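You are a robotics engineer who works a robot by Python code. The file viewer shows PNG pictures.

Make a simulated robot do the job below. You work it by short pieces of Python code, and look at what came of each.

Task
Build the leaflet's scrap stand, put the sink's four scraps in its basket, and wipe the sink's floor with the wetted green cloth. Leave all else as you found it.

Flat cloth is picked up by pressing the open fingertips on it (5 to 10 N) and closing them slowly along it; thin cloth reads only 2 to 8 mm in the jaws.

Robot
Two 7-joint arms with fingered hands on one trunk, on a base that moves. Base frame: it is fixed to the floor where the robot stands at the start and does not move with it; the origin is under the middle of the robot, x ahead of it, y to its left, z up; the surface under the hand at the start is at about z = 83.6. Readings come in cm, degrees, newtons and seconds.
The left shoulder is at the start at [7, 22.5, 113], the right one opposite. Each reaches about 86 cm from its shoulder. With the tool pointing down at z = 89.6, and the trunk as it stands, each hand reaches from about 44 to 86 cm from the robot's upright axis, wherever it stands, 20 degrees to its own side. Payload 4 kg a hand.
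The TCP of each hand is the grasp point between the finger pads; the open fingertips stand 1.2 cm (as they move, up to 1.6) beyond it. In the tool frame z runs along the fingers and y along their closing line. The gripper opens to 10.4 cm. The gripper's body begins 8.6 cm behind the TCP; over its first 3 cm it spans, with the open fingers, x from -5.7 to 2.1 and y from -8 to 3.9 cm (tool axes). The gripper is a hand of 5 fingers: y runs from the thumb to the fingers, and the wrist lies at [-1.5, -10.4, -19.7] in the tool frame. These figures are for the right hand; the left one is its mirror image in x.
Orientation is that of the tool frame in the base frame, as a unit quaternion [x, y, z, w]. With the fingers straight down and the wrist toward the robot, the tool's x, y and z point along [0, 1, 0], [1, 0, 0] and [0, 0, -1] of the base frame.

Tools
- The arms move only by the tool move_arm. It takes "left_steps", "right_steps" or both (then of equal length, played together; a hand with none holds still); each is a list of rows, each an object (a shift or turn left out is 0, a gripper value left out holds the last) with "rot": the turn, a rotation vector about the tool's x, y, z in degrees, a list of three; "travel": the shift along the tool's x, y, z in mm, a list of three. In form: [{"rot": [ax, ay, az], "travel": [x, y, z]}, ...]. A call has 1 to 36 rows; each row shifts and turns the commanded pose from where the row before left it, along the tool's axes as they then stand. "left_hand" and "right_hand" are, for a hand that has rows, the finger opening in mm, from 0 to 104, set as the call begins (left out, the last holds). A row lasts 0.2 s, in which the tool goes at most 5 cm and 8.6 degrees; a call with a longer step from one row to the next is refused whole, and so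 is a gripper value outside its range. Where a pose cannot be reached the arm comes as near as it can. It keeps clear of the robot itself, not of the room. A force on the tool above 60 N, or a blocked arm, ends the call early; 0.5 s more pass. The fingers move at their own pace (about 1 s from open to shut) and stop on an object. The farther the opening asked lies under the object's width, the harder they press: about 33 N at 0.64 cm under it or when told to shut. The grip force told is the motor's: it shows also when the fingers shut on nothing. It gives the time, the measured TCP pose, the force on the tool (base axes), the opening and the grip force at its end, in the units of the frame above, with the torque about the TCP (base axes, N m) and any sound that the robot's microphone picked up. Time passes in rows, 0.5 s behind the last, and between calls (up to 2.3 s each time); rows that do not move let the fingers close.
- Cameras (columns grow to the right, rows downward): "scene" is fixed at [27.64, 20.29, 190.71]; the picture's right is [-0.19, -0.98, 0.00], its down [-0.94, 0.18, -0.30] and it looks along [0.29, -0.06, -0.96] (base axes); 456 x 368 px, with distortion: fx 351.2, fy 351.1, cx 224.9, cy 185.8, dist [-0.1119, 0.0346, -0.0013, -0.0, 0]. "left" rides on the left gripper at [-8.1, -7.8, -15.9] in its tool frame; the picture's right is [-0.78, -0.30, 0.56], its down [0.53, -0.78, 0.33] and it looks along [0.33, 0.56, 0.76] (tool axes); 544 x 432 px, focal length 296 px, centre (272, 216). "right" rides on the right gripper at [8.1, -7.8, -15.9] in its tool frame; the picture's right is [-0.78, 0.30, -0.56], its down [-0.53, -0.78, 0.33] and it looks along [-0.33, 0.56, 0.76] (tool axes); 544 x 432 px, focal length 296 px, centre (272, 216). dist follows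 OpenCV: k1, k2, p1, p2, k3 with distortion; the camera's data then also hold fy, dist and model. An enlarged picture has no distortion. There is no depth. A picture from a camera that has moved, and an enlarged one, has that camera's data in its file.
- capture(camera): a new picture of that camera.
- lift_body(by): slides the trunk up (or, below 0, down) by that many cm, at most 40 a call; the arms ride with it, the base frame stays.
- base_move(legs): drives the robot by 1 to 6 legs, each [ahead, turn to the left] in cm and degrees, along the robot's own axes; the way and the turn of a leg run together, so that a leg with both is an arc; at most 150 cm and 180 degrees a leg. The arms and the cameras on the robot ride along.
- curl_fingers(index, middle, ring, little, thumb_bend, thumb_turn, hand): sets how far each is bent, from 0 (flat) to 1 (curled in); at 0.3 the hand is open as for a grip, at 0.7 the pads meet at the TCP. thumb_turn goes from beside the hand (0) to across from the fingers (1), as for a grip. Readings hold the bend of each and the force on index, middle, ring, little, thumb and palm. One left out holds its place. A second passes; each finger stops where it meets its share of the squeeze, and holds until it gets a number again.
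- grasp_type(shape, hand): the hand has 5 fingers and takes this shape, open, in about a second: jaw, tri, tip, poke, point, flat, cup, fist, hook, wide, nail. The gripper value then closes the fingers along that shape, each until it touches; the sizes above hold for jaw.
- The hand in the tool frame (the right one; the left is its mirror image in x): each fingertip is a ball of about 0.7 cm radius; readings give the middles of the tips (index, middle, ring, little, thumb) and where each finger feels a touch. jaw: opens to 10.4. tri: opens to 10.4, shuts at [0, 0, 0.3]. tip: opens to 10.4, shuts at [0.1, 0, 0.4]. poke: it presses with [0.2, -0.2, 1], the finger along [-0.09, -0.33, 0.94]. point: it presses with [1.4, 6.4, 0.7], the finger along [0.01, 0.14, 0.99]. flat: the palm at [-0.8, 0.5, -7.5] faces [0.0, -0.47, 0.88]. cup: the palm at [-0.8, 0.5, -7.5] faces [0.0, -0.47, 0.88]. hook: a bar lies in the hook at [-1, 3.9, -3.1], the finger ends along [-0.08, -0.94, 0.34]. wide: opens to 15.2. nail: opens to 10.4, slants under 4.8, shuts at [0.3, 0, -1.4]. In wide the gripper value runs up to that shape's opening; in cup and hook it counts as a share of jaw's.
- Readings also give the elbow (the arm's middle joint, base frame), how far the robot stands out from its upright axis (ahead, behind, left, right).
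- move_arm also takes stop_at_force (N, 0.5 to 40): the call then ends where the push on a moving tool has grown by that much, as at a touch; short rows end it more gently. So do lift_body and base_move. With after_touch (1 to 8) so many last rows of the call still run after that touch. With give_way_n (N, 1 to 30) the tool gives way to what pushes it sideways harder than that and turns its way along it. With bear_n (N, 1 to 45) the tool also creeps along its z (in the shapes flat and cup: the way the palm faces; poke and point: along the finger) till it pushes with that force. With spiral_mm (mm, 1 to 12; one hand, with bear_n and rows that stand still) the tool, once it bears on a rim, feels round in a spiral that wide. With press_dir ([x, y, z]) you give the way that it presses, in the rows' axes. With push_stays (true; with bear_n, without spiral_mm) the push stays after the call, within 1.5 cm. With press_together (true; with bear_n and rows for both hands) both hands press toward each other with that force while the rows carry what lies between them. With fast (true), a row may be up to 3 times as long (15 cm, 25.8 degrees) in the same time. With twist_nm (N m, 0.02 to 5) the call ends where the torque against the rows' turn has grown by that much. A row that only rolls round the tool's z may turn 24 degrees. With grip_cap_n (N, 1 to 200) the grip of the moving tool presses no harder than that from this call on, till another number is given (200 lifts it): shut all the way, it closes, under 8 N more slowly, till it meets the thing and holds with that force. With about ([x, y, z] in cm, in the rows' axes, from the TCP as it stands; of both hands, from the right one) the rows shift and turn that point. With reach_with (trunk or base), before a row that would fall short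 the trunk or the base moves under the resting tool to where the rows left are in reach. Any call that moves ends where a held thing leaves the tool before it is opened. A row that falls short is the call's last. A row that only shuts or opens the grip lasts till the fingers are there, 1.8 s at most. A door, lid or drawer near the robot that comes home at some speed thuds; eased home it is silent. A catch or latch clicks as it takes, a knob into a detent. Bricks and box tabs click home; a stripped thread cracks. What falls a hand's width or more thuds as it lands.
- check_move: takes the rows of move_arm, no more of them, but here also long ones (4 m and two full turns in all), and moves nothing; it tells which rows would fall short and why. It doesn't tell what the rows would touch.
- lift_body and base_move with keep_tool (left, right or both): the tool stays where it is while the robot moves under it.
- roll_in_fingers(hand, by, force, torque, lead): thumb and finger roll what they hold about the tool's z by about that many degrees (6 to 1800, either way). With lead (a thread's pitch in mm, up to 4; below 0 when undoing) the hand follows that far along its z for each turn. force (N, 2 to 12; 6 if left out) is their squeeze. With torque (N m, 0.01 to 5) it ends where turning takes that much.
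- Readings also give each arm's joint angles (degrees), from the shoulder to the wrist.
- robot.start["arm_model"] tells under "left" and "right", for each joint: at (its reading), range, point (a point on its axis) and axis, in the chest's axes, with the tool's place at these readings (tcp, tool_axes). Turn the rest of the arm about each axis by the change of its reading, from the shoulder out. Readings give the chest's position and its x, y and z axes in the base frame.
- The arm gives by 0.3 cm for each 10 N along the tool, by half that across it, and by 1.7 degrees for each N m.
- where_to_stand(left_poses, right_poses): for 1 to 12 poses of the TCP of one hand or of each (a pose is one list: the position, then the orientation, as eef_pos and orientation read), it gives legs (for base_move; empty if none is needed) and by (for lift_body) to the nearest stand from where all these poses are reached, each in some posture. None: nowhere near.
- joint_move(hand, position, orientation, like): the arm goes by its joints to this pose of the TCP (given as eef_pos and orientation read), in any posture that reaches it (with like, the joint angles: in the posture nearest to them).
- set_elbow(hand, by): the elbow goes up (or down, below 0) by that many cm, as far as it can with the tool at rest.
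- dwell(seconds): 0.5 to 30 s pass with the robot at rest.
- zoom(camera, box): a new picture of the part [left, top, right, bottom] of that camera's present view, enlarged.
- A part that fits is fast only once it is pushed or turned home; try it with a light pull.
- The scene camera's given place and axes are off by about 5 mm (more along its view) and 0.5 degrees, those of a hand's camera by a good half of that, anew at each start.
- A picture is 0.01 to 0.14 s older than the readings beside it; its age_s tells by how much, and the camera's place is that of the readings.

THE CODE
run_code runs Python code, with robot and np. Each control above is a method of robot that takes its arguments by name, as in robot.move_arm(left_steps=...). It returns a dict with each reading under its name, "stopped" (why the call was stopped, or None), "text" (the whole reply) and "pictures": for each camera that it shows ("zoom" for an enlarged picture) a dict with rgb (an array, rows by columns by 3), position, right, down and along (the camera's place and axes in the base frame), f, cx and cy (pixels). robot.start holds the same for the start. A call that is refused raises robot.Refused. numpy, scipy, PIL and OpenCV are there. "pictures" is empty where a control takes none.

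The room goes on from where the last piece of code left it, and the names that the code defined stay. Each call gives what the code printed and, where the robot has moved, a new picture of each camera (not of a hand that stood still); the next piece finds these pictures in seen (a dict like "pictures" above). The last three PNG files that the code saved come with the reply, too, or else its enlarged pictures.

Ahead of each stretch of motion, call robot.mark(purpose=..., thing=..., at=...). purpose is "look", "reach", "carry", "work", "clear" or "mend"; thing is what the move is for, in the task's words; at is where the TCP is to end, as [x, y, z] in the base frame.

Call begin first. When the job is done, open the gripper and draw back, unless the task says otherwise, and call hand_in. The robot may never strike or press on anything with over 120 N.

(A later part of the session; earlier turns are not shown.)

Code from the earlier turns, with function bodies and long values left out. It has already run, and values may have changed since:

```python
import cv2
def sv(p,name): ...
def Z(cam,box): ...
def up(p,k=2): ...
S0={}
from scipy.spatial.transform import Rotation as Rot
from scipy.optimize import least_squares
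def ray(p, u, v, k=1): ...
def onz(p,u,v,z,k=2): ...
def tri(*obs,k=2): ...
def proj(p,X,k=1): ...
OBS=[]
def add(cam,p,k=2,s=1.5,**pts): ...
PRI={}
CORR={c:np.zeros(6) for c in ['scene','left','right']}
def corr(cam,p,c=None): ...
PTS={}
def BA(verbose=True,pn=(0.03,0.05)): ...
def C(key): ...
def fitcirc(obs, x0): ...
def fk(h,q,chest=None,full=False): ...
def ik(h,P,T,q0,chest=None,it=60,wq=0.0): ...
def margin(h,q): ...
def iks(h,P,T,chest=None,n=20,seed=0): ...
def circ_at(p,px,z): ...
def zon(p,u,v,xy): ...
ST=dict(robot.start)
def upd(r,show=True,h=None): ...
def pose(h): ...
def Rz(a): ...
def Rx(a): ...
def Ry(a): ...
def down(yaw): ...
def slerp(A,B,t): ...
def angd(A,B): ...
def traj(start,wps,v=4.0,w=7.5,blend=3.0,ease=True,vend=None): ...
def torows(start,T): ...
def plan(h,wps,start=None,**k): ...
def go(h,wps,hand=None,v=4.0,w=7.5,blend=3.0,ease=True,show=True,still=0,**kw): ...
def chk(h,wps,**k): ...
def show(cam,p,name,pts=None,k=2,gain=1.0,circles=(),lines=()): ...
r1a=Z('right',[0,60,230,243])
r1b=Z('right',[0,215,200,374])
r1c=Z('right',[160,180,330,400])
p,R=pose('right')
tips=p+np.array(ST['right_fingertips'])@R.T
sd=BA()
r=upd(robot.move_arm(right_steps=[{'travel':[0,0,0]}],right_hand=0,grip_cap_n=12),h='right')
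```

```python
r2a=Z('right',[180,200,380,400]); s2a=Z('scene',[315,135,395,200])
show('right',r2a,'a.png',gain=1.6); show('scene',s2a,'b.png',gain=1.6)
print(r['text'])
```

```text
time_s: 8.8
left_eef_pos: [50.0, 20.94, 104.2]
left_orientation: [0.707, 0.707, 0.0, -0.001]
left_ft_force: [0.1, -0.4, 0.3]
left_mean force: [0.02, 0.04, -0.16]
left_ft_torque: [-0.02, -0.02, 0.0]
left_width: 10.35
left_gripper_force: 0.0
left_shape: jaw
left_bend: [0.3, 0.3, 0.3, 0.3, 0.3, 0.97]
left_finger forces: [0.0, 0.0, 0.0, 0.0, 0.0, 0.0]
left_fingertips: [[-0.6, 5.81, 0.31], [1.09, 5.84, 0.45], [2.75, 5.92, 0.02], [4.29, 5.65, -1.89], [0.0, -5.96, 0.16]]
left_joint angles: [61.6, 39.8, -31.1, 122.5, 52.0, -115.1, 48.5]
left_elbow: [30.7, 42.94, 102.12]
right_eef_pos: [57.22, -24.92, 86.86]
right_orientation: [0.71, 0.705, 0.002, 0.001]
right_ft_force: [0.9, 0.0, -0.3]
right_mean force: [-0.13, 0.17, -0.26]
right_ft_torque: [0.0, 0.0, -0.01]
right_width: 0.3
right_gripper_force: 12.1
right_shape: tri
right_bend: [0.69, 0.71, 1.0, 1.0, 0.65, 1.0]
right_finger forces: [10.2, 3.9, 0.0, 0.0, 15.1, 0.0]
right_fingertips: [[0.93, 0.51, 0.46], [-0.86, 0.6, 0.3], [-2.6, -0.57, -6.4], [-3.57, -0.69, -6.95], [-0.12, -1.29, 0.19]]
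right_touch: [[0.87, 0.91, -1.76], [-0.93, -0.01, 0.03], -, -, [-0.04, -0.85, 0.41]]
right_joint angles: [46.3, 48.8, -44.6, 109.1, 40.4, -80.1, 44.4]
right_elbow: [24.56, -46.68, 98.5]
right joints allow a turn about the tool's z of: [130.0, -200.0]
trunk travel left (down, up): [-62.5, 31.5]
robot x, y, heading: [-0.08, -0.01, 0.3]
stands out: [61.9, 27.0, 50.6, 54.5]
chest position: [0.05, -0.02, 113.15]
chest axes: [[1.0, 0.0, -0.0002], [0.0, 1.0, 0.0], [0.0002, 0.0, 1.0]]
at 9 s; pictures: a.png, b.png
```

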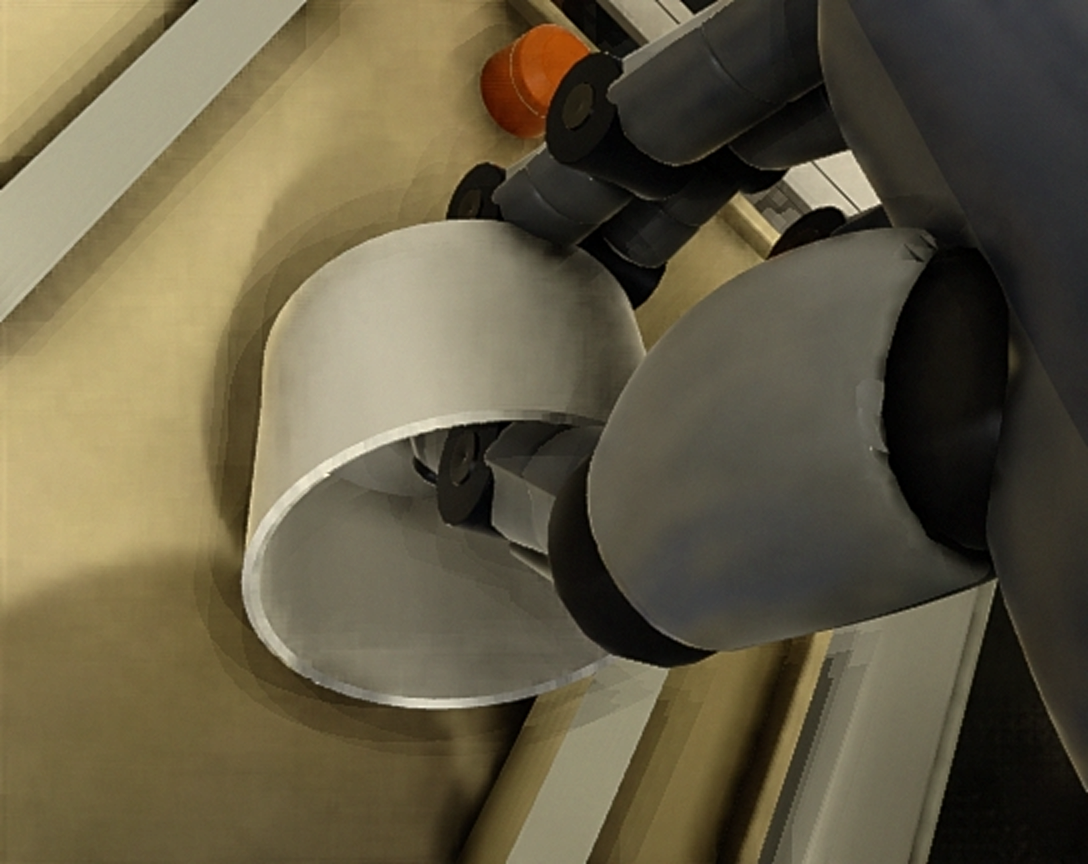

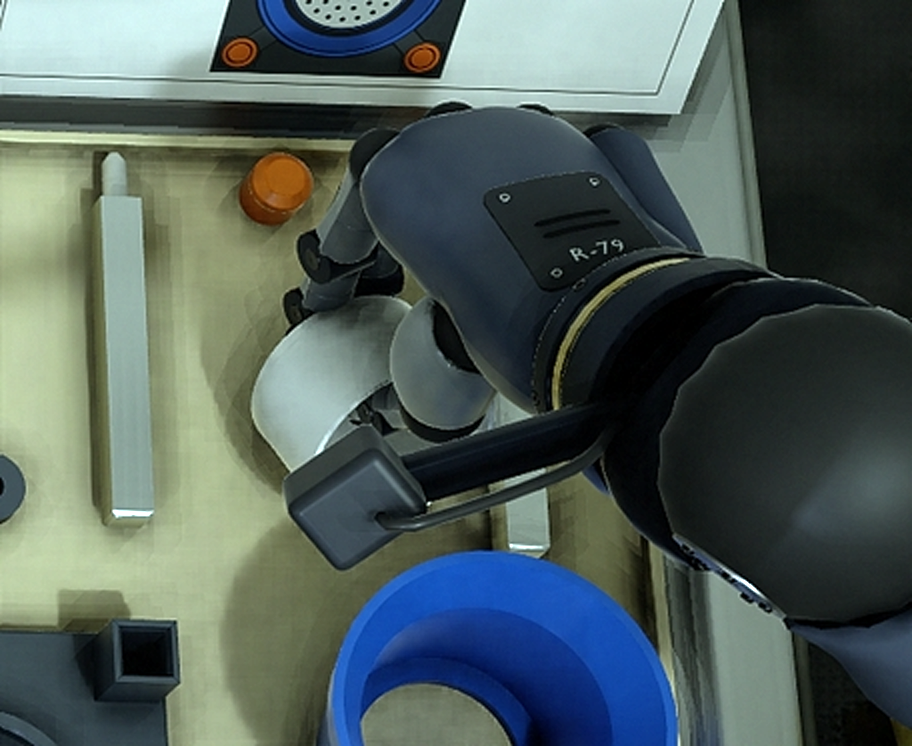

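```python
def fit3d(obs,r,x0):
    # circle of known radius: centre + normal(2 angles)
    def nrm(x): return Rot.from_euler('xy',x[3:5],degrees=True).apply([0,0,1])
    def f(x):
        n=nrm(x);res=[]
        a=np.cross(n,[0.3,1,0.1]);a/=np.linalg.norm(a);b=np.cross(n,a);t=np.linspace(0,2*np.pi,1440)
        Cc=x[:3]+r*(np.outer(np.cos(t),a)+np.outer(np.sin(t),b))
        for p,px in obs:
            uv=proj(p,Cc,2)
            for q in px:
                i=np.argmin(((uv[:-1]-q)**2).sum(1)); tg=uv[i+1]-uv[i]; tg/=np.linalg.norm(tg); d=np.array(q)-uv[i]; res.append(d[0]*tg[1]-d[1]*tg[0])
        return res
    s=least_squares(f,x0,diff_step=1e-4); return s.x[:3],nrm(s.x),np.abs(s.fun).max()
c,n,e=fit3d([(corr('right',r2a),[(242,580),(268,512),(330,459),(400,426),(470,412),(540,409),(600,417),(262,645),(320,688),(390,705),(460,709),(530,700),(600,672)])],2.93,[54,-25,88,0,-60])
print(c,n,e,np.degrees(np.arccos(n[2])))
cb=c-3.55*n; print('bottom centre',cb,'lowest',cb[2]-2.75*np.sqrt(1-n[2]**2), 'rim lowest',c[2]-2.93*np.sqrt(1-n[2]**2))
p,R=pose('right'); print('tool',R.T@(cb-p),R.T@n)
def circ3(c,n,r):
    a=np.cross(n,[0.3,1,0.1]);a/=np.linalg.norm(a);b=np.cross(n,a);t=np.linspace(0,2*np.pi,60); return c+r*(np.outer(np.cos(t),a)+np.outer(np.sin(t),b))
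show('right',r2a,'a.png',gain=1.6,lines=[circ3(c,n,2.93),circ3(cb,n,2.75)]); show('scene',s2a,'b.png',gain=1.6,lines=[circ3(c,n,2.93),circ3(cb,n,2.75)])
```

```text
[ 53.85 -24.99  88.56] [-0.85 -0.12  0.52] 1.7039809683132103 58.92339412687347
bottom centre [ 56.86 -24.57  86.73] lowest 84.37317558002572 rim lowest 86.05146157681597
tool [ 0.35 -0.36  0.13] [-0.12 -0.85 -0.52]
at 9 s; pictures: a.png, b.png
```

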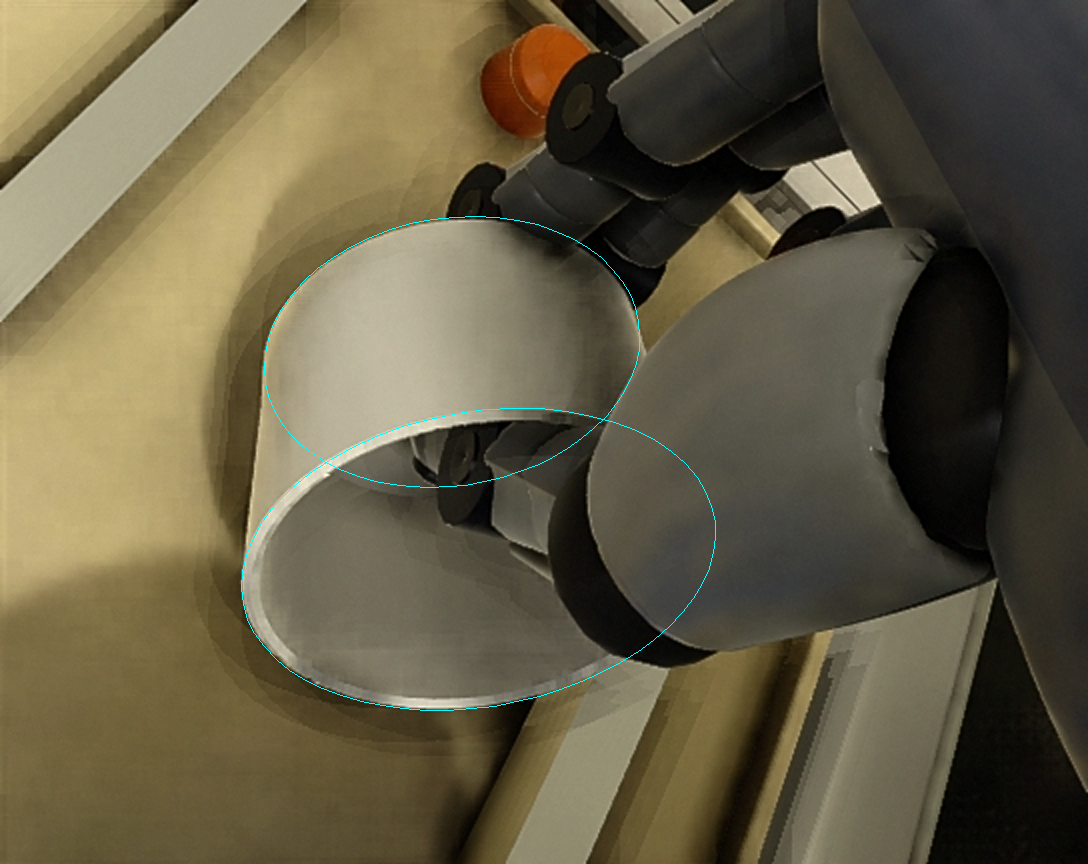

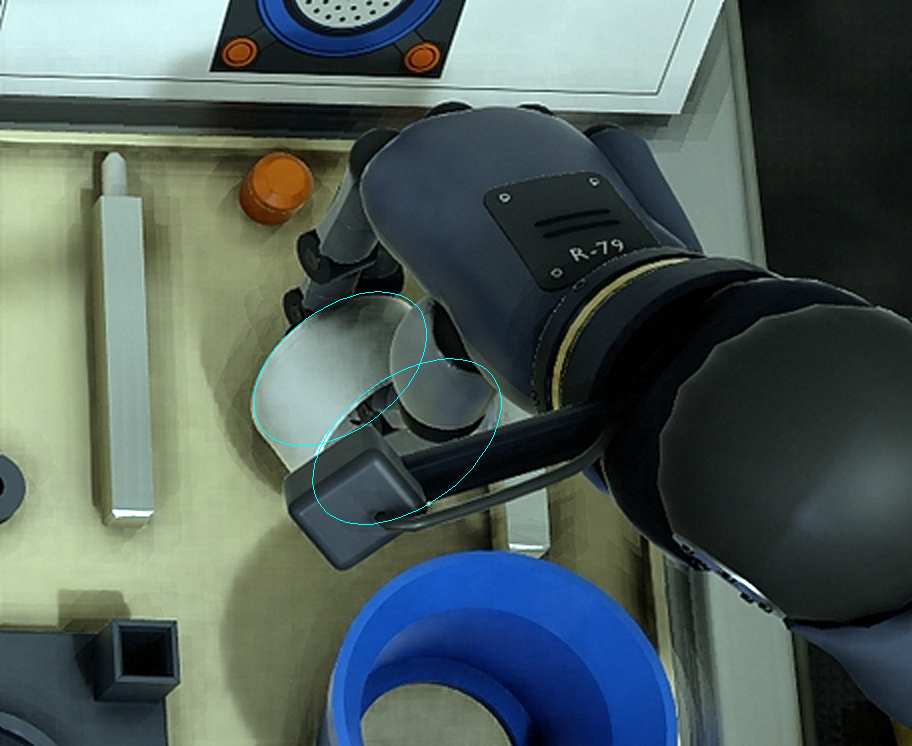

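```python
def intool(q,u,v,p,R,x=None,y=None,z=None,k=2):
    o,d=ray(q,u,v,k);o=R.T@(o-p);d=R.T@d
    i,val=(0,x) if x is not None else ((1,y) if y is not None else (2,z))
    return o+d*(val-o[i])/d[i]
p1=np.array([57.24,-25.2,92.65]);R1=Rot.from_quat([0.706,0.708,-0.001,0]).as_matrix();q=corr('right',r1c)
print('7.24: DIP',intool(q,682,93,p1,R1,x=1.7),'PIP',intool(q,767,31,p1,R1,x=1.75),'thumb IP',intool(q,547,690,p1,R1,x=0.95))
p,R=pose('right');q=corr('right',r2a)
print('shut: PIP',intool(q,580,106,p,R,x=1.75),'DIP',intool(q,474,207,p,R,x=1.7),'thumb IP',intool(q,463,458,p,R,x=0.9))
r2b=Z('right',[0,270,140,400]); r2c=Z('right',[20,100,260,300])
show('right',r2b,'a.png',PTS,gain=1.6); show('right',r2c,'b.png',PTS,gain=1.4)
```

```text
7.24: DIP [ 1.7   4.52 -1.3 ] PIP [ 1.75  4.63 -3.63] thumb IP [ 0.95 -5.07 -2.03]
shut: PIP [ 1.75  1.9  -3.74] DIP [ 1.7   1.02 -1.6 ] thumb IP [ 0.9  -2.35 -2.12]
at 9 s; pictures: a.png, b.png
```

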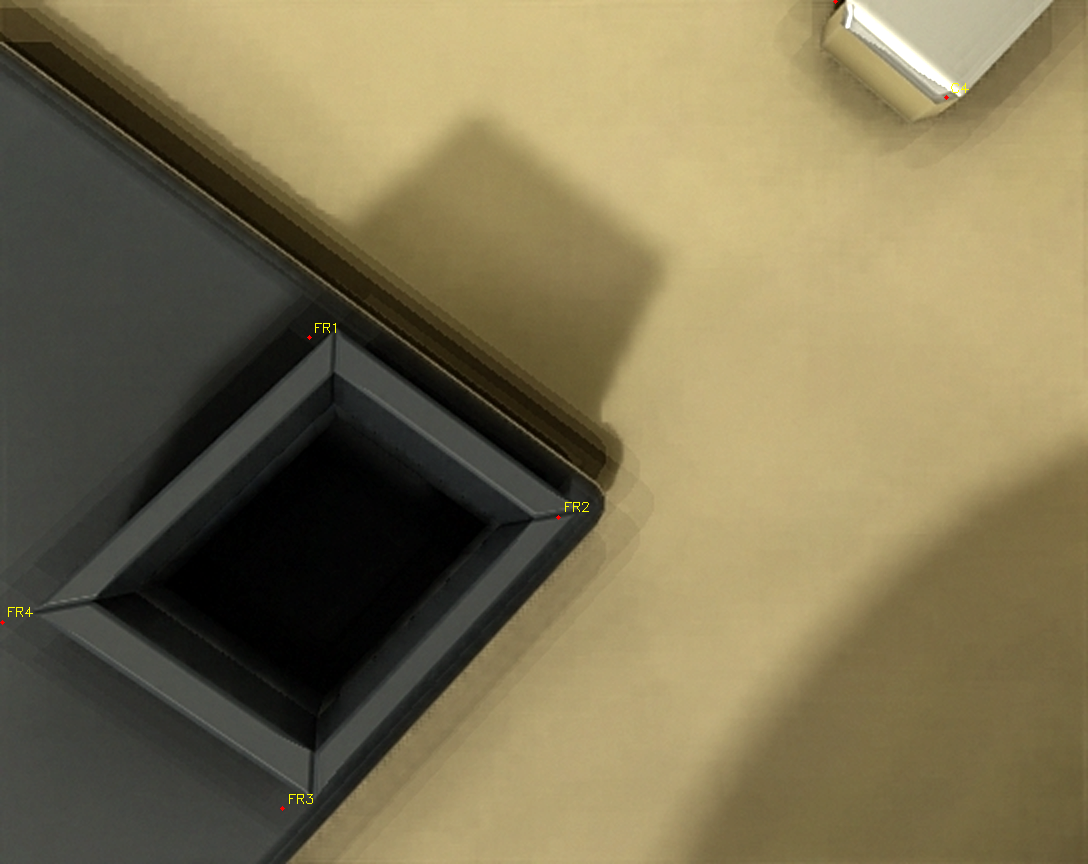

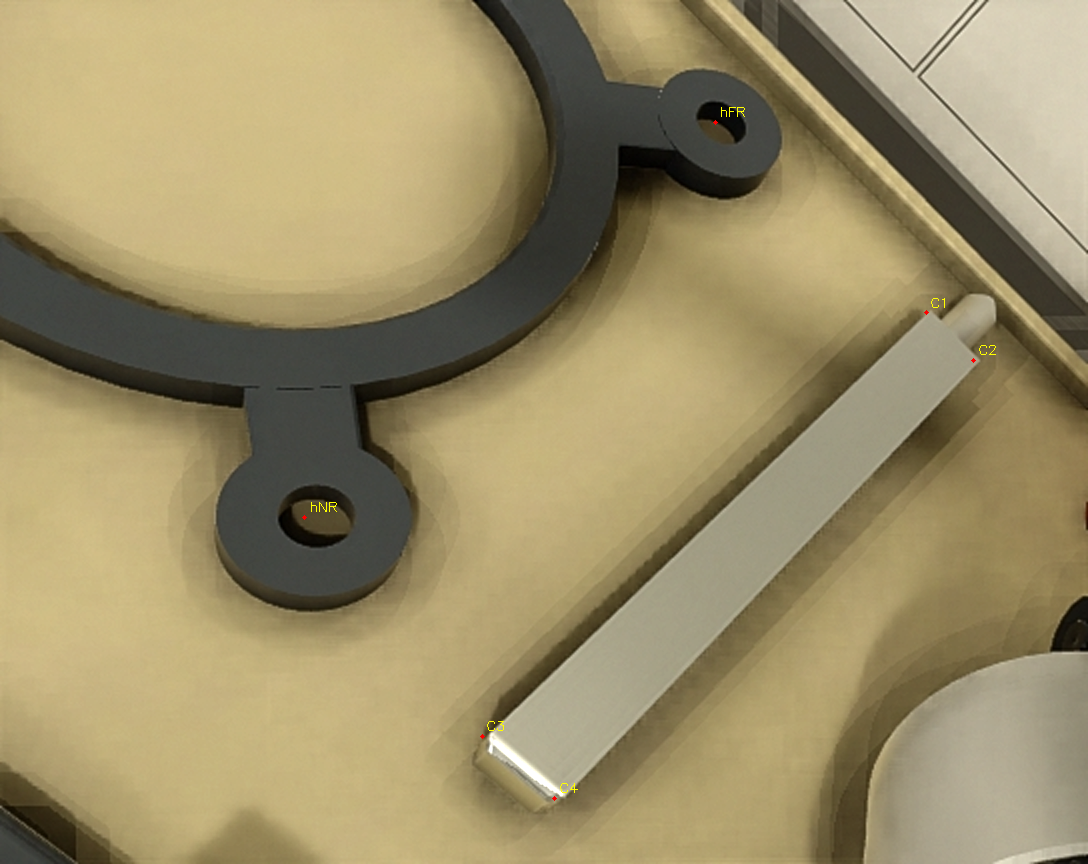

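```python
add('right',r2b,FR1=(335,331),FR2=(579,511),FR3=(311,795),FR4=(34,611),s=2.5)
add('right',r2c,hNR=(317,516),hFR=(721,122),C1=(929,311),C2=(976,360),C3=(490,733),C4=(565,797))
sd=BA(pn=(0.07,0.15))
b,e=fitcirc([(C('sC'),[(630,294),(715,378),(547,375),(632,456)]),(C('rA'),[(335,357),(481,470),(191,480),(335,585)])],[46,-12,85,3.5]); print(b)
for nn in ['FR1','FR3','FL1','NR3','hNR','C1']: print(nn,PTS[nn],sd[nn])
p,R=pose('right'); cb_t=R.T@(cb-p); n_t=R.T@n
R0=Rz(-10)@R; n0=R0@n_t; hd=n0*[1,1,0];hd/=np.linalg.norm(hd); ax=np.cross(hd,[0,0,1]); Rc=Rot.from_rotvec(np.radians(5)*ax).as_matrix()@R0
n1=Rc@n_t; lowdir=(n1*n1[2]-[0,0,1]);lowdir/=np.linalg.norm(lowdir); low_off=Rc@cb_t+2.75*lowdir
print(n1,hd,low_off)
low_target=np.r_[b[:2]+hd[:2]*2.65,b[2]-0.1]; Pc=low_target-low_off; print(Pc)
wps=[(p+[0,0,5.2],R),((Pc[0]+4,Pc[1]-3,92.3),slerp(R,Rc,.7)),(Pc+[0,0,1.8],Rc)]
robot.mark(purpose='carry',thing='cup',at=list(Pc))
r=go('right',wps,v=3.5)
```

```text
scene [-0.05  0.48 -0.43 -0.23 -0.02  0.24] sd [0.29 0.36 0.4  0.18 0.15 0.17]
left [-0.02  0.14  0.08 -0.04 -0.01 -0.06] sd [0.18 0.17 0.17 0.2  0.2  0.2 ]
right [-0.08 -0.47  0.05  0.22 -0.08  0.17] sd [0.09 0.1  0.16 0.17 0.16 0.17]
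rms 1.360588408810456 worst [('right', 'ti1', array([-2.8, -4.7])), ('right', 'cap2', array([ 1.3, -3.1])), ('right', 'FR1', array([-1.5, -2.8])), ('scene', 'NR3', array([-2.9, -1.1])), ('scene', 'cap1', array([0.7, 2.9]))]
[ 46.23 -11.    85.43   2.85]
FR1 [ 50.77 -15.81  87.18] [0.09 0.09 0.19]
FR3 [ 48.58 -17.16  87.19] [0.09 0.1  0.19]
FL1 [52.81 -6.88 87.19] [0.11 0.1  0.19]
NR3 [ 39.69 -15.    87.19] [0.09 0.11 0.19]
hNR [ 55.93 -14.21  84.84] [0.1  0.09 0.2 ]
C1 [ 64.   -19.82  85.28] [0.12 0.1  0.2 ]
[-0.81  0.03  0.59] [-1.    0.04  0.  ] [-1.92  0.47 -2.33]
[ 45.5  -11.36  87.66]
time_s: 10.8
right_eef_pos: [45.38, -11.21, 89.54]
right_orientation: [0.768, 0.64, -0.03, -0.029]
right_ft_force: [-1.1, 0.3, 0.1]
right_ft_torque: [0.0, -0.02, -0.03]
right_width: 0.35
right_gripper_force: 12.6
right_shape: tri
right_bend: [0.68, 0.71, 1.0, 1.0, 0.65, 1.0]
right_finger forces: [10.9, 3.6, 0.0, 0.0, 15.2, 0.0]
right_fingertips: [[0.74, 0.62, 0.43], [-0.86, 0.6, 0.3], [-2.57, -0.32, -6.63], [-3.73, -0.52, -7.1], [0.01, -1.37, 0.2]]
right_touch: [[0.91, 0.94, -1.75], [-0.95, 0.03, 0.11], -, -, [-0.02, -0.76, 0.53]]
right_joint angles: [59.6, 34.7, -63.4, 127.8, 40.0, -110.5, 82.0]
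right_elbow: [32.0, -39.69, 99.65]
right joints allow a turn about the tool's z of: [80.0, -250.0]
chest position: [0.06, -0.0, 113.12]
err [-0.12  0.15  0.08] 0.14 rows 8
at 11 s; pictures: scene, right
```

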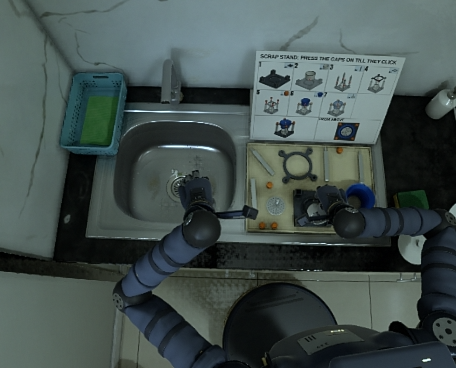

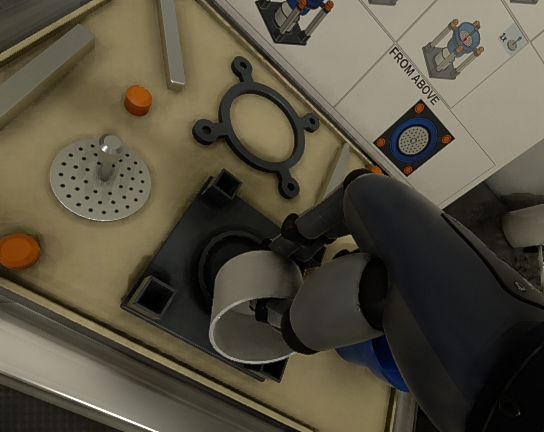

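```python
r3a=Z('right',[110,160,330,390]); r3b=Z('right',[0,50,230,280])
p,R=pose('right')
cc=p+R@(cb_t+3.55*n_t); nn=R@n_t
show('right',r3a,'a.png',PTS,gain=2.0,circles=[b],lines=[circ3(cc,nn,2.93),circ3(p+R@cb_t,nn,2.75)]); show('right',r3b,'b.png',PTS,gain=1.4)
```

```text
at 11 s; pictures: a.png, b.png
```

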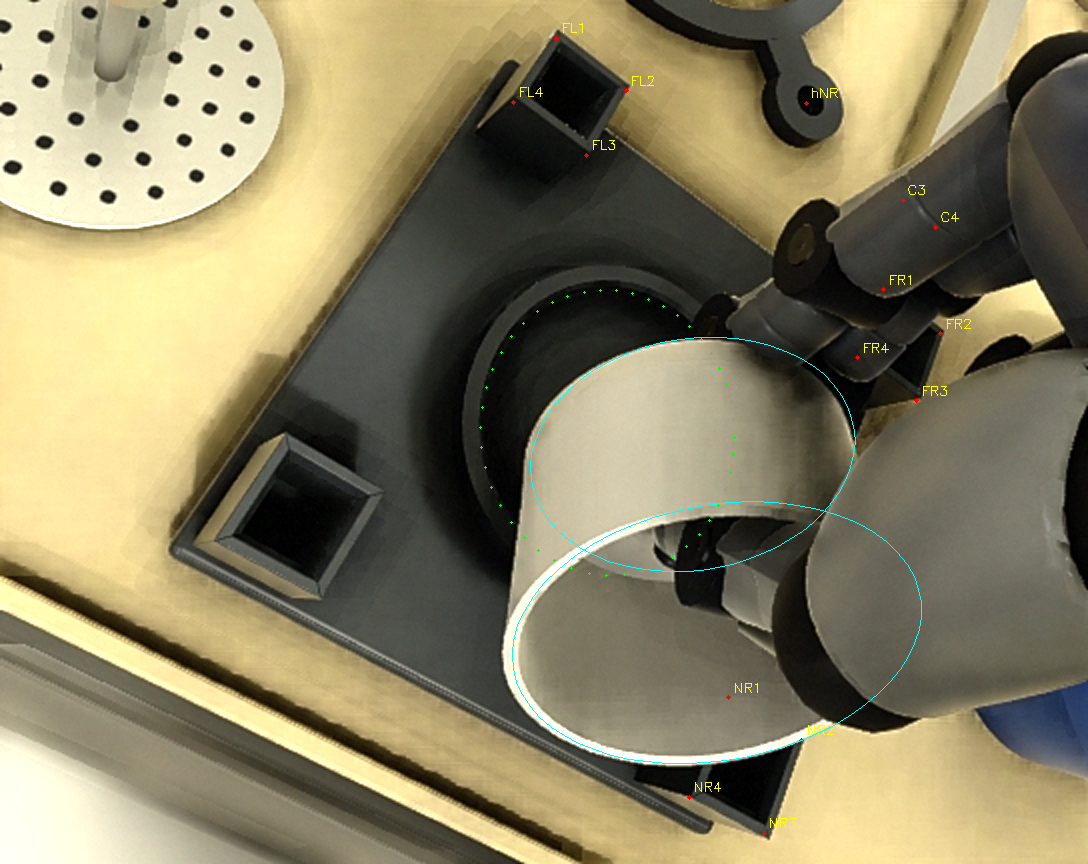

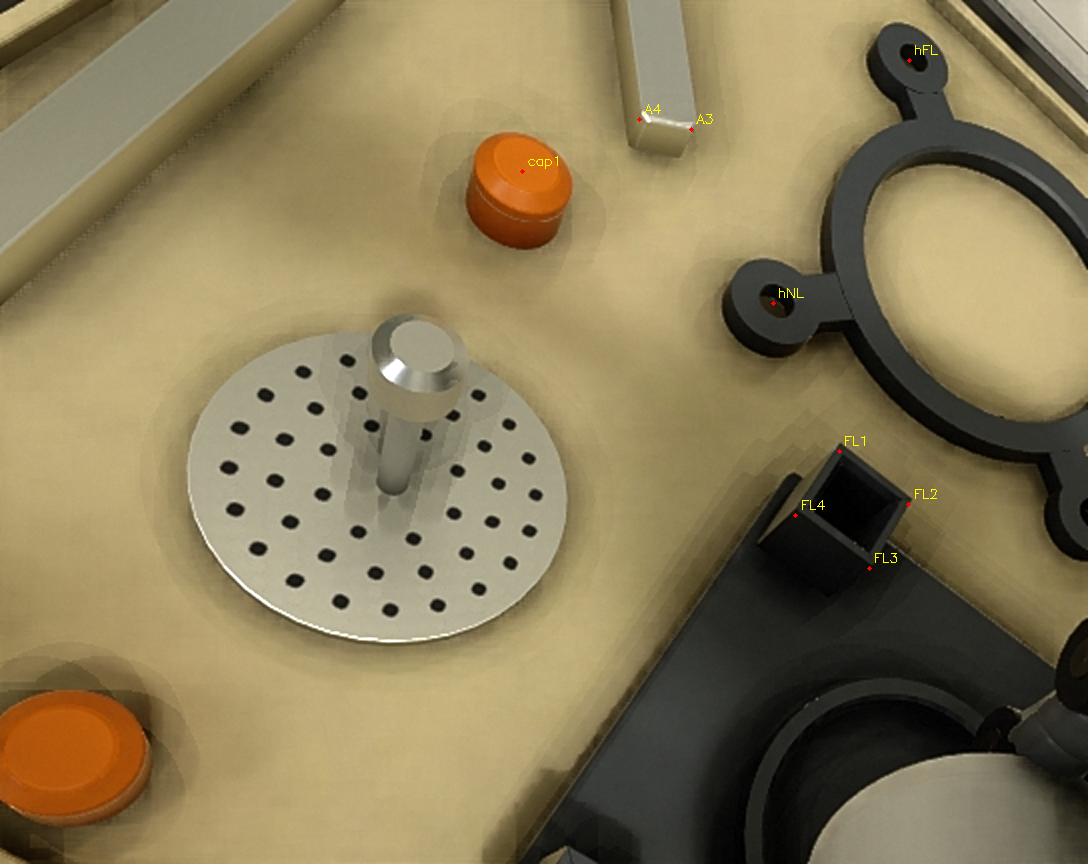

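```python
add('right',r3a,FL1=(558,30),FL2=(628,87),FL3=(588,147),FL4=(516,93),hNR=(810,100),NL1=(286,433),NL2=(383,493),NL3=(318,596),NL4=(217,539),NR3=(768,838))
add('right',r3b,hFL=(914,57),hNL=(777,300),cap1=(524,163),A4=(643,113),A3=(694,125),knob=(422,347),cap4=(65,745))
add('scene',S0['sC'],NL1=(482,467),NL2=(535,468),NL3=(537,519),NL4=(482,518),knob=(315,316),cap4=(285,524),cap3=(173,524))
sd=BA(pn=(0.07,0.15))
def local(cam,p,names=None):
    # camera fitted to the map with this picture's own points (removes the reading's noise)
    ob=[o for o in OBS if o[0]==cam and np.allclose(o[1]['position'],p['position']) and o[2] not in PRI]
    def f(x): return np.r_[np.concatenate([(proj(corr(cam,o[1],CORR[cam]+x),PTS[o[2]],o[5])[0]-[o[3],o[4]])/o[6] for o in ob]),x/np.array([.07]*3+[.15]*3)]
    x=least_squares(f,np.zeros(6)).x; return corr(cam,p,CORR[cam]+x),x
q,x=local('right',r3a); print(x)
b,e=fitcirc([(C('sC'),[(630,294),(715,378),(547,375),(632,456)]),(C('rA'),[(335,357),(481,470),(191,480),(335,585)]),(q,[(605,281),(479,420),(510,325),(680,308),(497,495)])],[46,-12,85,3.5]); print(b,e)
c,n,e=fit3d([(q,[(503,655),(520,600),(570,549),(640,518),(720,504),(800,509),(530,712),(600,752),(680,766),(760,755),(820,726)])],2.93,[42,-11,91,0,-54]); print(c,n,e)
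cb=c-3.55*n; lowdir=(n*n[2]-[0,0,1]);lowdir/=np.linalg.norm(lowdir); low=cb+2.75*lowdir; hd=n*[1,1,0];hd/=np.linalg.norm(hd)
low_target=np.r_[b[:2]+hd[:2]*2.65,b[2]-0.1]; print(low,low_target,low_target-low)
print('knob',PTS['knob'])
show('right',r3a,'a.png',gain=2.0)
im=cv2.cvtColor(cv2.imread('a.png'),cv2.COLOR_BGR2RGB)
for L in [circ3(c,n,2.93),circ3(cb,n,2.75),circ3(b[:3],np.array([0,0,1.]),b[3])]: cv2.polylines(im,[np.round(proj(q,L,2)).astype(np.int32)],False,(0,255,255),1)
sv(im,'a.png')
```

```text
scene [ 0.01  0.36 -0.45 -0.25 -0.06  0.32] sd [0.28 0.33 0.37 0.17 0.15 0.16]
left [-0.06  0.11  0.09 -0.   -0.01 -0.02] sd [0.18 0.16 0.17 0.19 0.2  0.19]
right [-0.08 -0.43  0.12  0.31 -0.1   0.24] sd [0.08 0.1  0.16 0.16 0.14 0.15]
rms 1.392821198059793 worst [('right', 'ti1', array([-3.1, -4.8])), ('right', 'NR3', array([0.3, 3.8])), ('right', 'cap2', array([ 1.3, -3.3])), ('right', 'tt1', array([1.6, 2.8])), ('right', 'FR1', array([-1.4, -2.6]))]
[-0.02  0.06  0.1   0.1  -0.08 -0.09]
[ 46.32 -10.98  85.36   2.88] 0.10743967904737328
[ 42.22 -10.81  90.93] [-0.8   0.05  0.59] 2.323465027982718
[ 43.44 -10.88  86.61] [ 43.68 -10.82  85.26] [ 0.24  0.07 -1.35]
knob [49.53 -0.01 89.69]
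at 11 s; pictures: a.png
```

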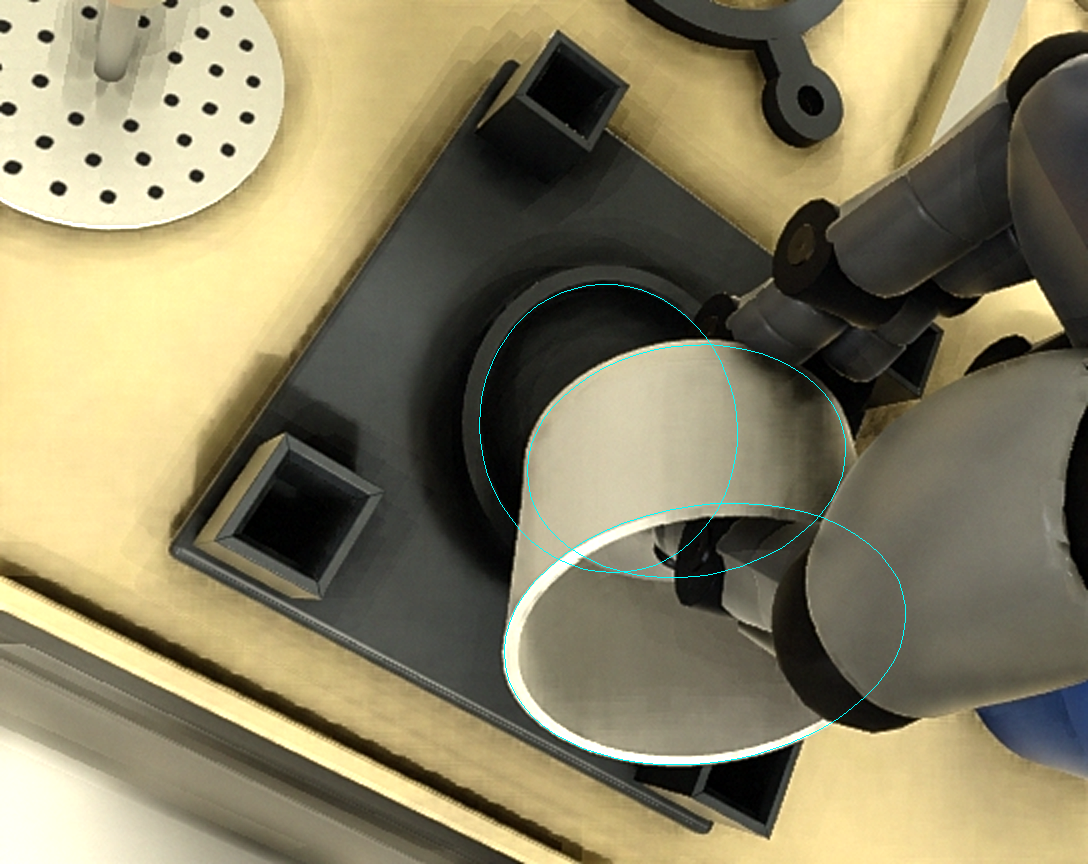

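```python
p,R=pose('right')
r=go('right',[(p+[0.27,0.0,-0.8],R),(p+[0.27,0.0,-2.3],R)],v=0.4,blend=0.3,ease=False,stop_at_force=2.0)
r4=Z('right',[110,160,330,390]); show('right',r4,'a.png',PTS,gain=2.0,circles=[b])
```

```text
time_s: 12.6
right_eef_pos: [45.83, -11.29, 87.85]
right_orientation: [0.767, 0.64, -0.032, -0.03]
right_ft_force: [0.3, 0.4, 0.2]
right_ft_torque: [-0.02, -0.03, 0.0]
right_width: 0.37
right_gripper_force: 12.0
right_shape: tri
right_bend: [0.7, 0.71, 1.0, 1.0, 0.65, 1.0]
right_finger forces: [11.3, 3.3, 0.0, 0.1, 16.0, 0.0]
right_fingertips: [[0.97, 0.42, 0.38], [-0.86, 0.6, 0.3], [-2.57, -0.32, -6.63], [-3.73, -0.52, -7.1], [0.01, -1.37, 0.2]]
right_touch: [[1.0, 0.85, -1.82], [-0.87, 0.13, 0.11], -, -, [0.12, -0.78, 0.55]]
right_joint angles: [60.4, 36.1, -67.5, 126.5, 39.3, -106.4, 83.5]
right_elbow: [31.4, -40.85, 99.98]
right joints allow a turn about the tool's z of: [80.0, -250.0]
chest position: [0.05, -0.01, 113.1]
stopped in row 6 (right hand): the force on the tool changed by as much as was asked; the commanded pose now lies on the row's line, as far along as the tool got
err [ 0.18 -0.08  0.61] 0.27 rows 6
at 13 s; pictures: scene, right, a.png
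```

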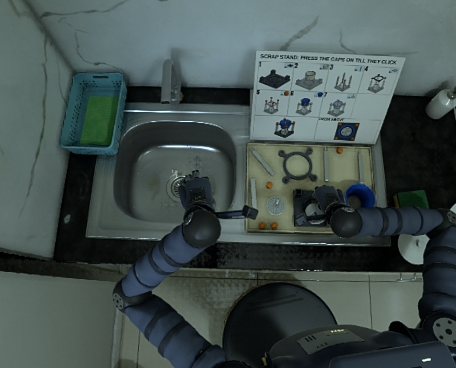

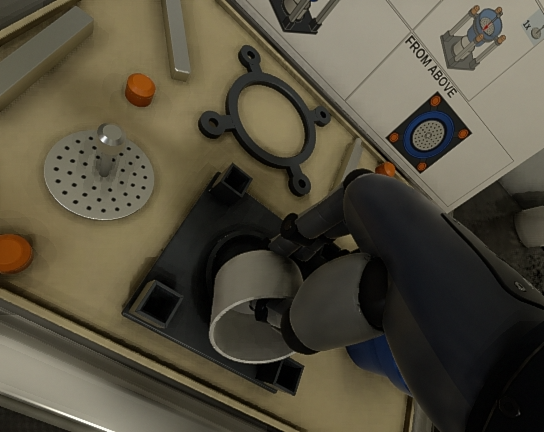

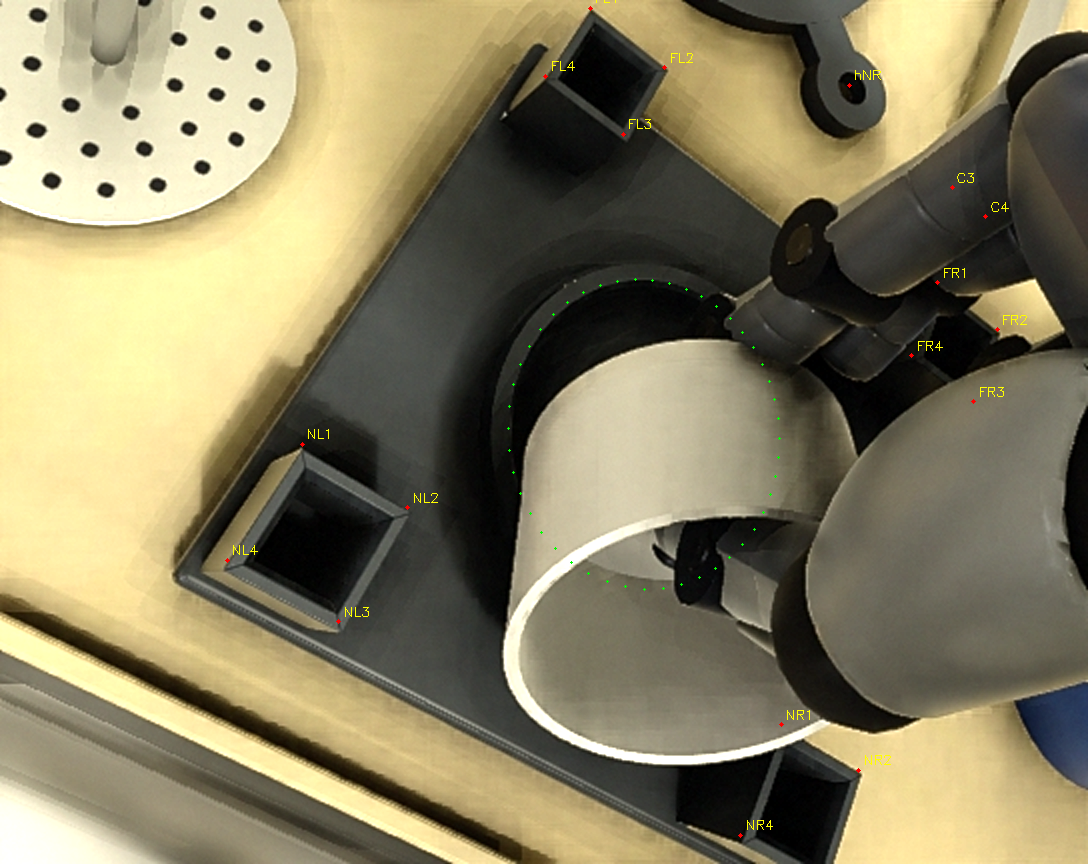

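```python
robot.mark(purpose='mend',thing='cup',at=list(pose('right')[0]))
r=upd(robot.curl_fingers(index=0.35,middle=0.35,hand='right'),h='right')
r5=Z('right',[110,160,330,390]); show('right',r5,'a.png',gain=2.0,circles=[b,(b[0],b[1],88.5,2.93)])
s5=Z('scene',[280,175,355,236]); show('scene',s5,'b.png',gain=2.0,circles=[b,(b[0],b[1],88.5,2.93)])
```

```text
time_s: 13.9
right_eef_pos: [45.82, -11.3, 87.84]
right_orientation: [0.767, 0.64, -0.032, -0.03]
right_ft_force: [1.0, -0.2, 0.4]
right_mean force: [-0.06, 0.06, 0.38]
right_ft_torque: [0.01, 0.03, -0.02]
right_width: 2.05
right_gripper_force: 0.1
right_shape: fingers
right_bend: [0.55, 0.58, 1.0, 1.0, 0.64, 1.0]
right_finger forces: [0.0, 0.1, 0.1, 0.1, 0.0, 0.0]
right_fingertips: [[1.07, 2.1, 0.72], [-0.61, 2.1, 0.65], [-2.57, -0.32, -6.63], [-3.73, -0.52, -7.1], [0.1, -1.25, 0.19]]
right_joint angles: [60.4, 36.1, -67.6, 126.5, 39.2, -106.4, 83.5]
right_elbow: [31.4, -40.85, 99.98]
chest position: [0.05, -0.02, 113.11]
at 15 s; pictures: scene, right, a.png, b.png
```

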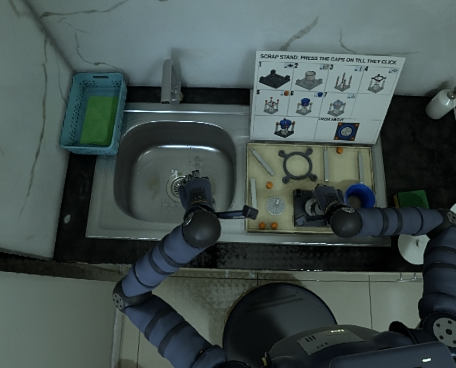

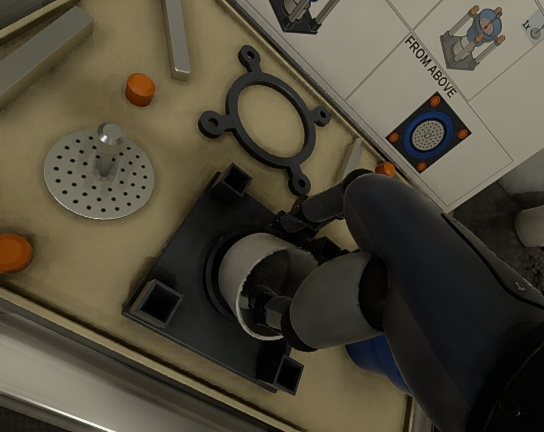

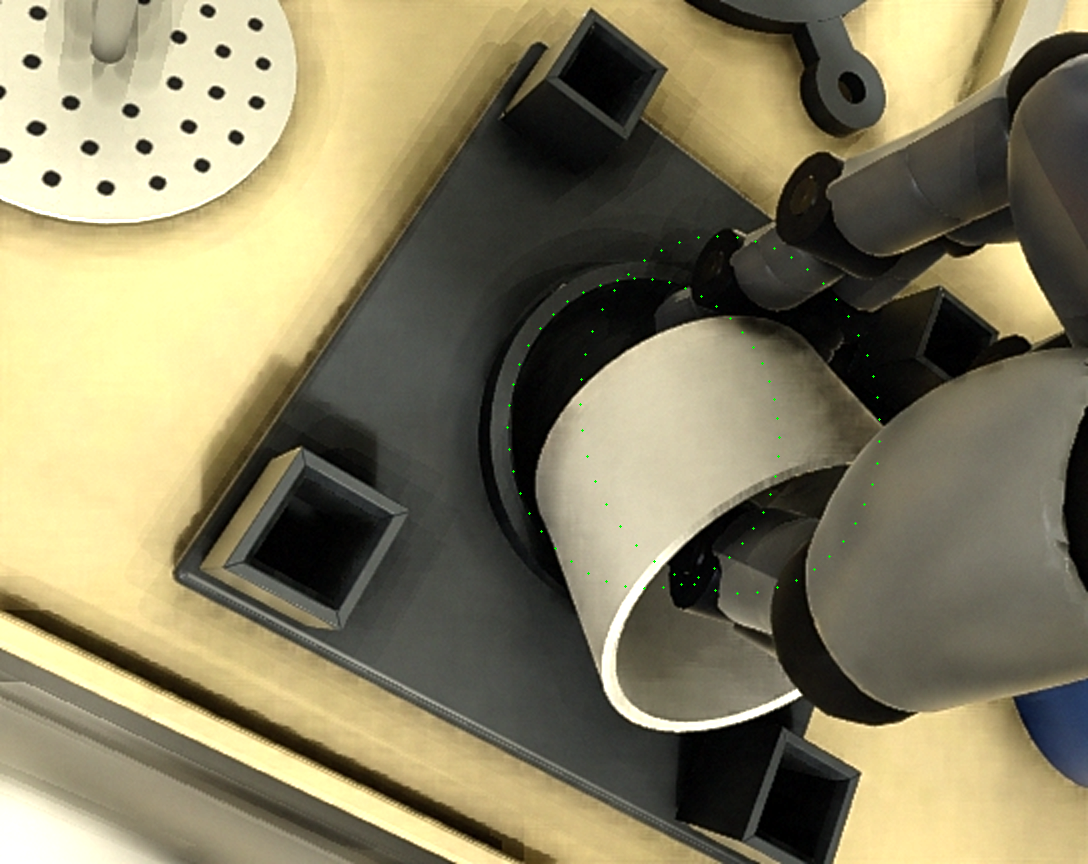

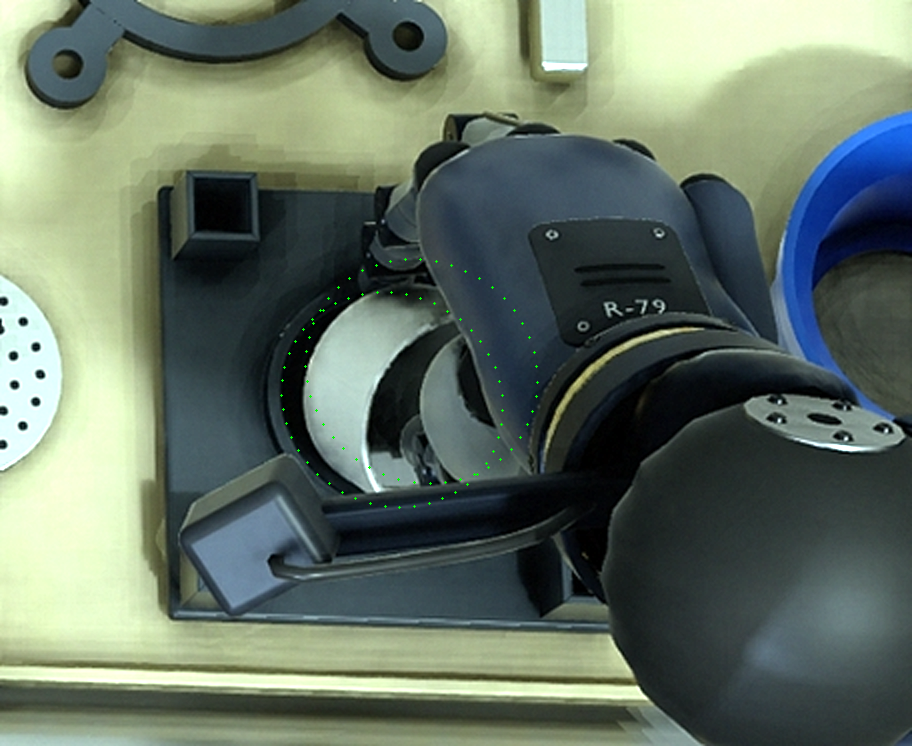

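```python
r=robot.capture(camera='right'); print(r['text'])
r5=Z('right',[110,160,330,390]); show('right',r5,'a.png',gain=2.0,circles=[b,(b[0],b[1],88.5,2.93)])
s5=Z('scene',[280,175,355,236]); show('scene',s5,'b.png',gain=2.0,circles=[b,(b[0],b[1],88.5,2.93)])
```

```text
taken
at 16 s; pictures: a.png, b.png
```

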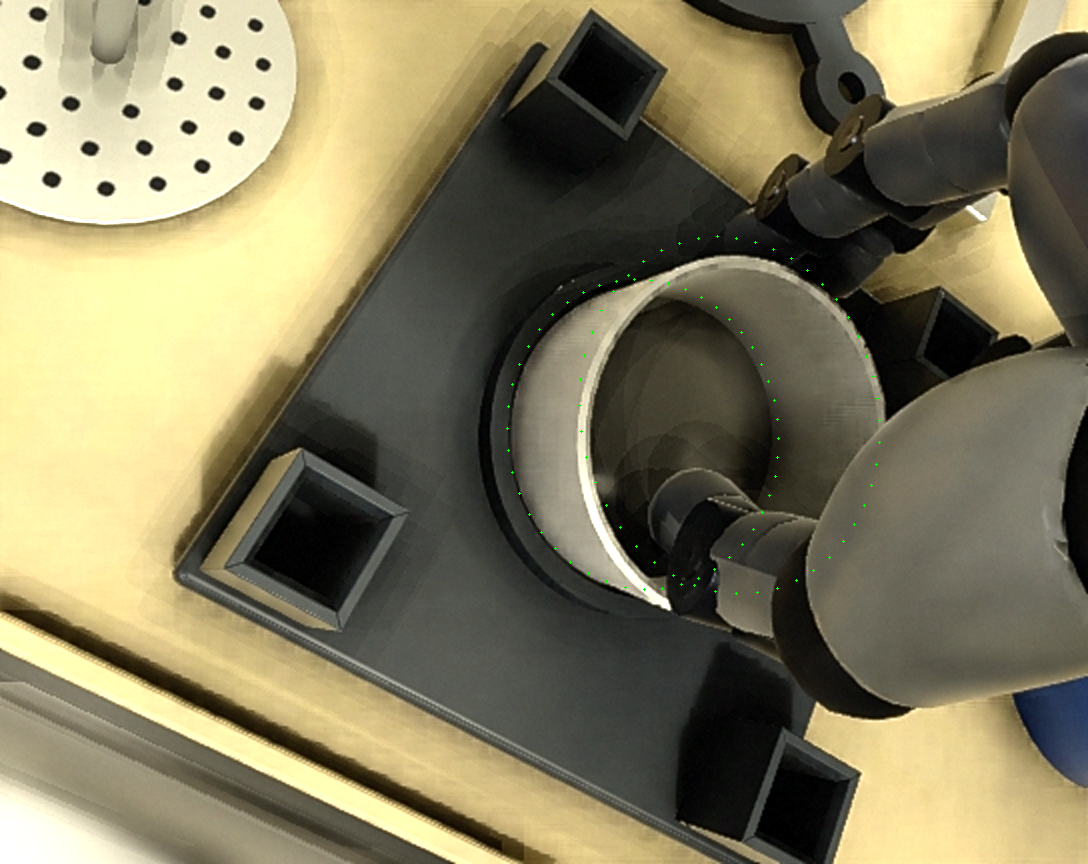

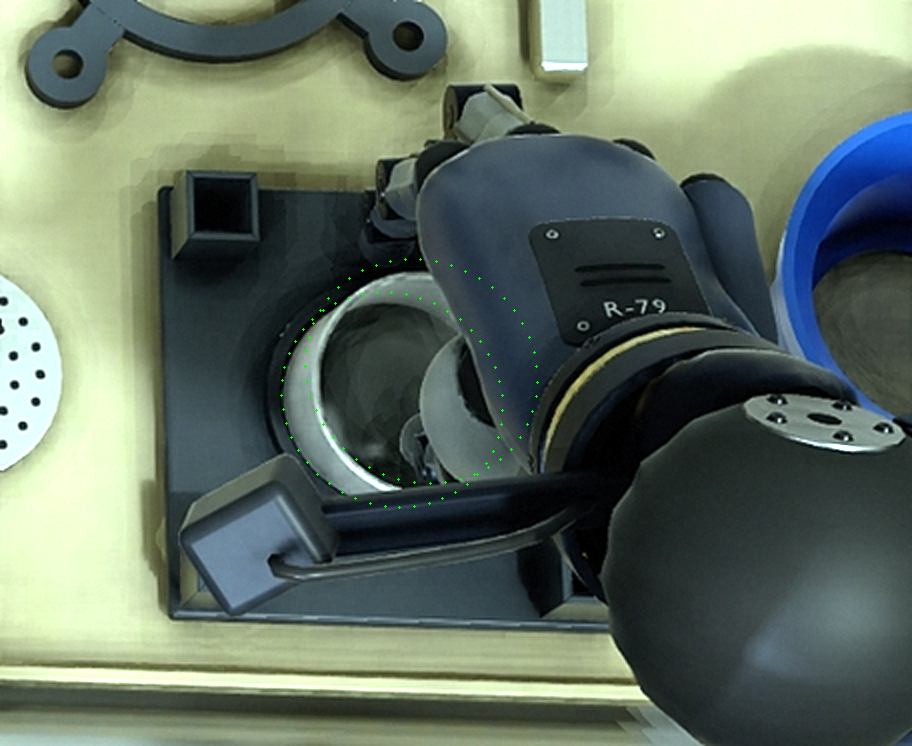

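```python
add('right',r5,FL1=(592,10),FL2=(667,69),FL3=(627,139),NL1=(301,449),NL2=(409,511),NL3=(339,629),NL4=(226,567),NR2=(860,774),NR1=(784,728),hNR=(853,87)) 
OBS=[o for o in OBS if not(o[1] is r5 and o[2]=='hNR')]
q,x=local('right',r5); print(x)
c,n,e=fit3d([(q,[(577,430),(590,360),(625,308),(670,272),(735,254),(800,272),(850,320),(880,385),(588,515),(620,570),(660,605)]),(corr('scene',s5),[(311,390),(322,335),(360,290),(415,271),(325,440),(355,475)])],2.93,[46,-11,88.5,0,-4]); print(c,n,e,np.degrees(np.arccos(n[2])),'bottom',c-3.55*n,b)
```

```text
[-0.03 -0.07  0.06 -0.03 -0.04  0.  ]
[ 45.86 -10.9   88.79] [-0.12 -0.02  0.99] 2.060627489006163 7.025401407457174 bottom [ 46.29 -10.83  85.27] [ 46.32 -10.98  85.36   2.88]
at 16 s; pictures: none, as the robot has not moved
```

```python
p,R=pose('right')
robot.mark(purpose='clear',thing='cup',at=list(p+[1.2,0,6]))
r=go('right',[(p+[0.9,0,1.2],R),(p+[1.2,0,6],R)],v=2.0,blend=1)
r6=Z('right',[80,170,300,390]); show('right',r6,'a.png',PTS,gain=2.0,circles=[b,(b[0],b[1],88.5,2.93)])
s6=Z('scene',[280,175,355,236]); show('scene',s6,'b.png',gain=2.0,circles=[b,(b[0],b[1],88.5,2.93)])
```

```text
time_s: 17.0
right_eef_pos: [46.86, -11.37, 93.77]
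right_orientation: [0.767, 0.64, -0.032, -0.03]
right_ft_force: [0.5, 0.4, 0.6]
right_ft_torque: [0.01, -0.01, 0.02]
right_width: 5.06
right_gripper_force: 0.1
right_shape: fingers
right_bend: [0.35, 0.35, 1.0, 1.0, 0.66, 1.0]
right_finger forces: [0.0, 0.0, 0.0, 0.0, 0.0, 0.0]
right_fingertips: [[0.52, 5.29, 0.4], [-1.06, 5.31, 0.38], [-2.57, -0.32, -6.63], [-3.73, -0.52, -7.1], [0.1, -1.25, 0.19]]
right_joint angles: [75.8, 37.1, -71.4, 125.2, 53.0, -105.9, 86.9]
right_elbow: [33.8, -40.79, 106.86]
right joints allow a turn about the tool's z of: [90.0, -240.0]
chest position: [-0.0, -0.03, 112.84]
err [-0.16 -0.07 -0.07] 0.0 rows 5
at 17 s; pictures: scene, right, a.png, b.png
```

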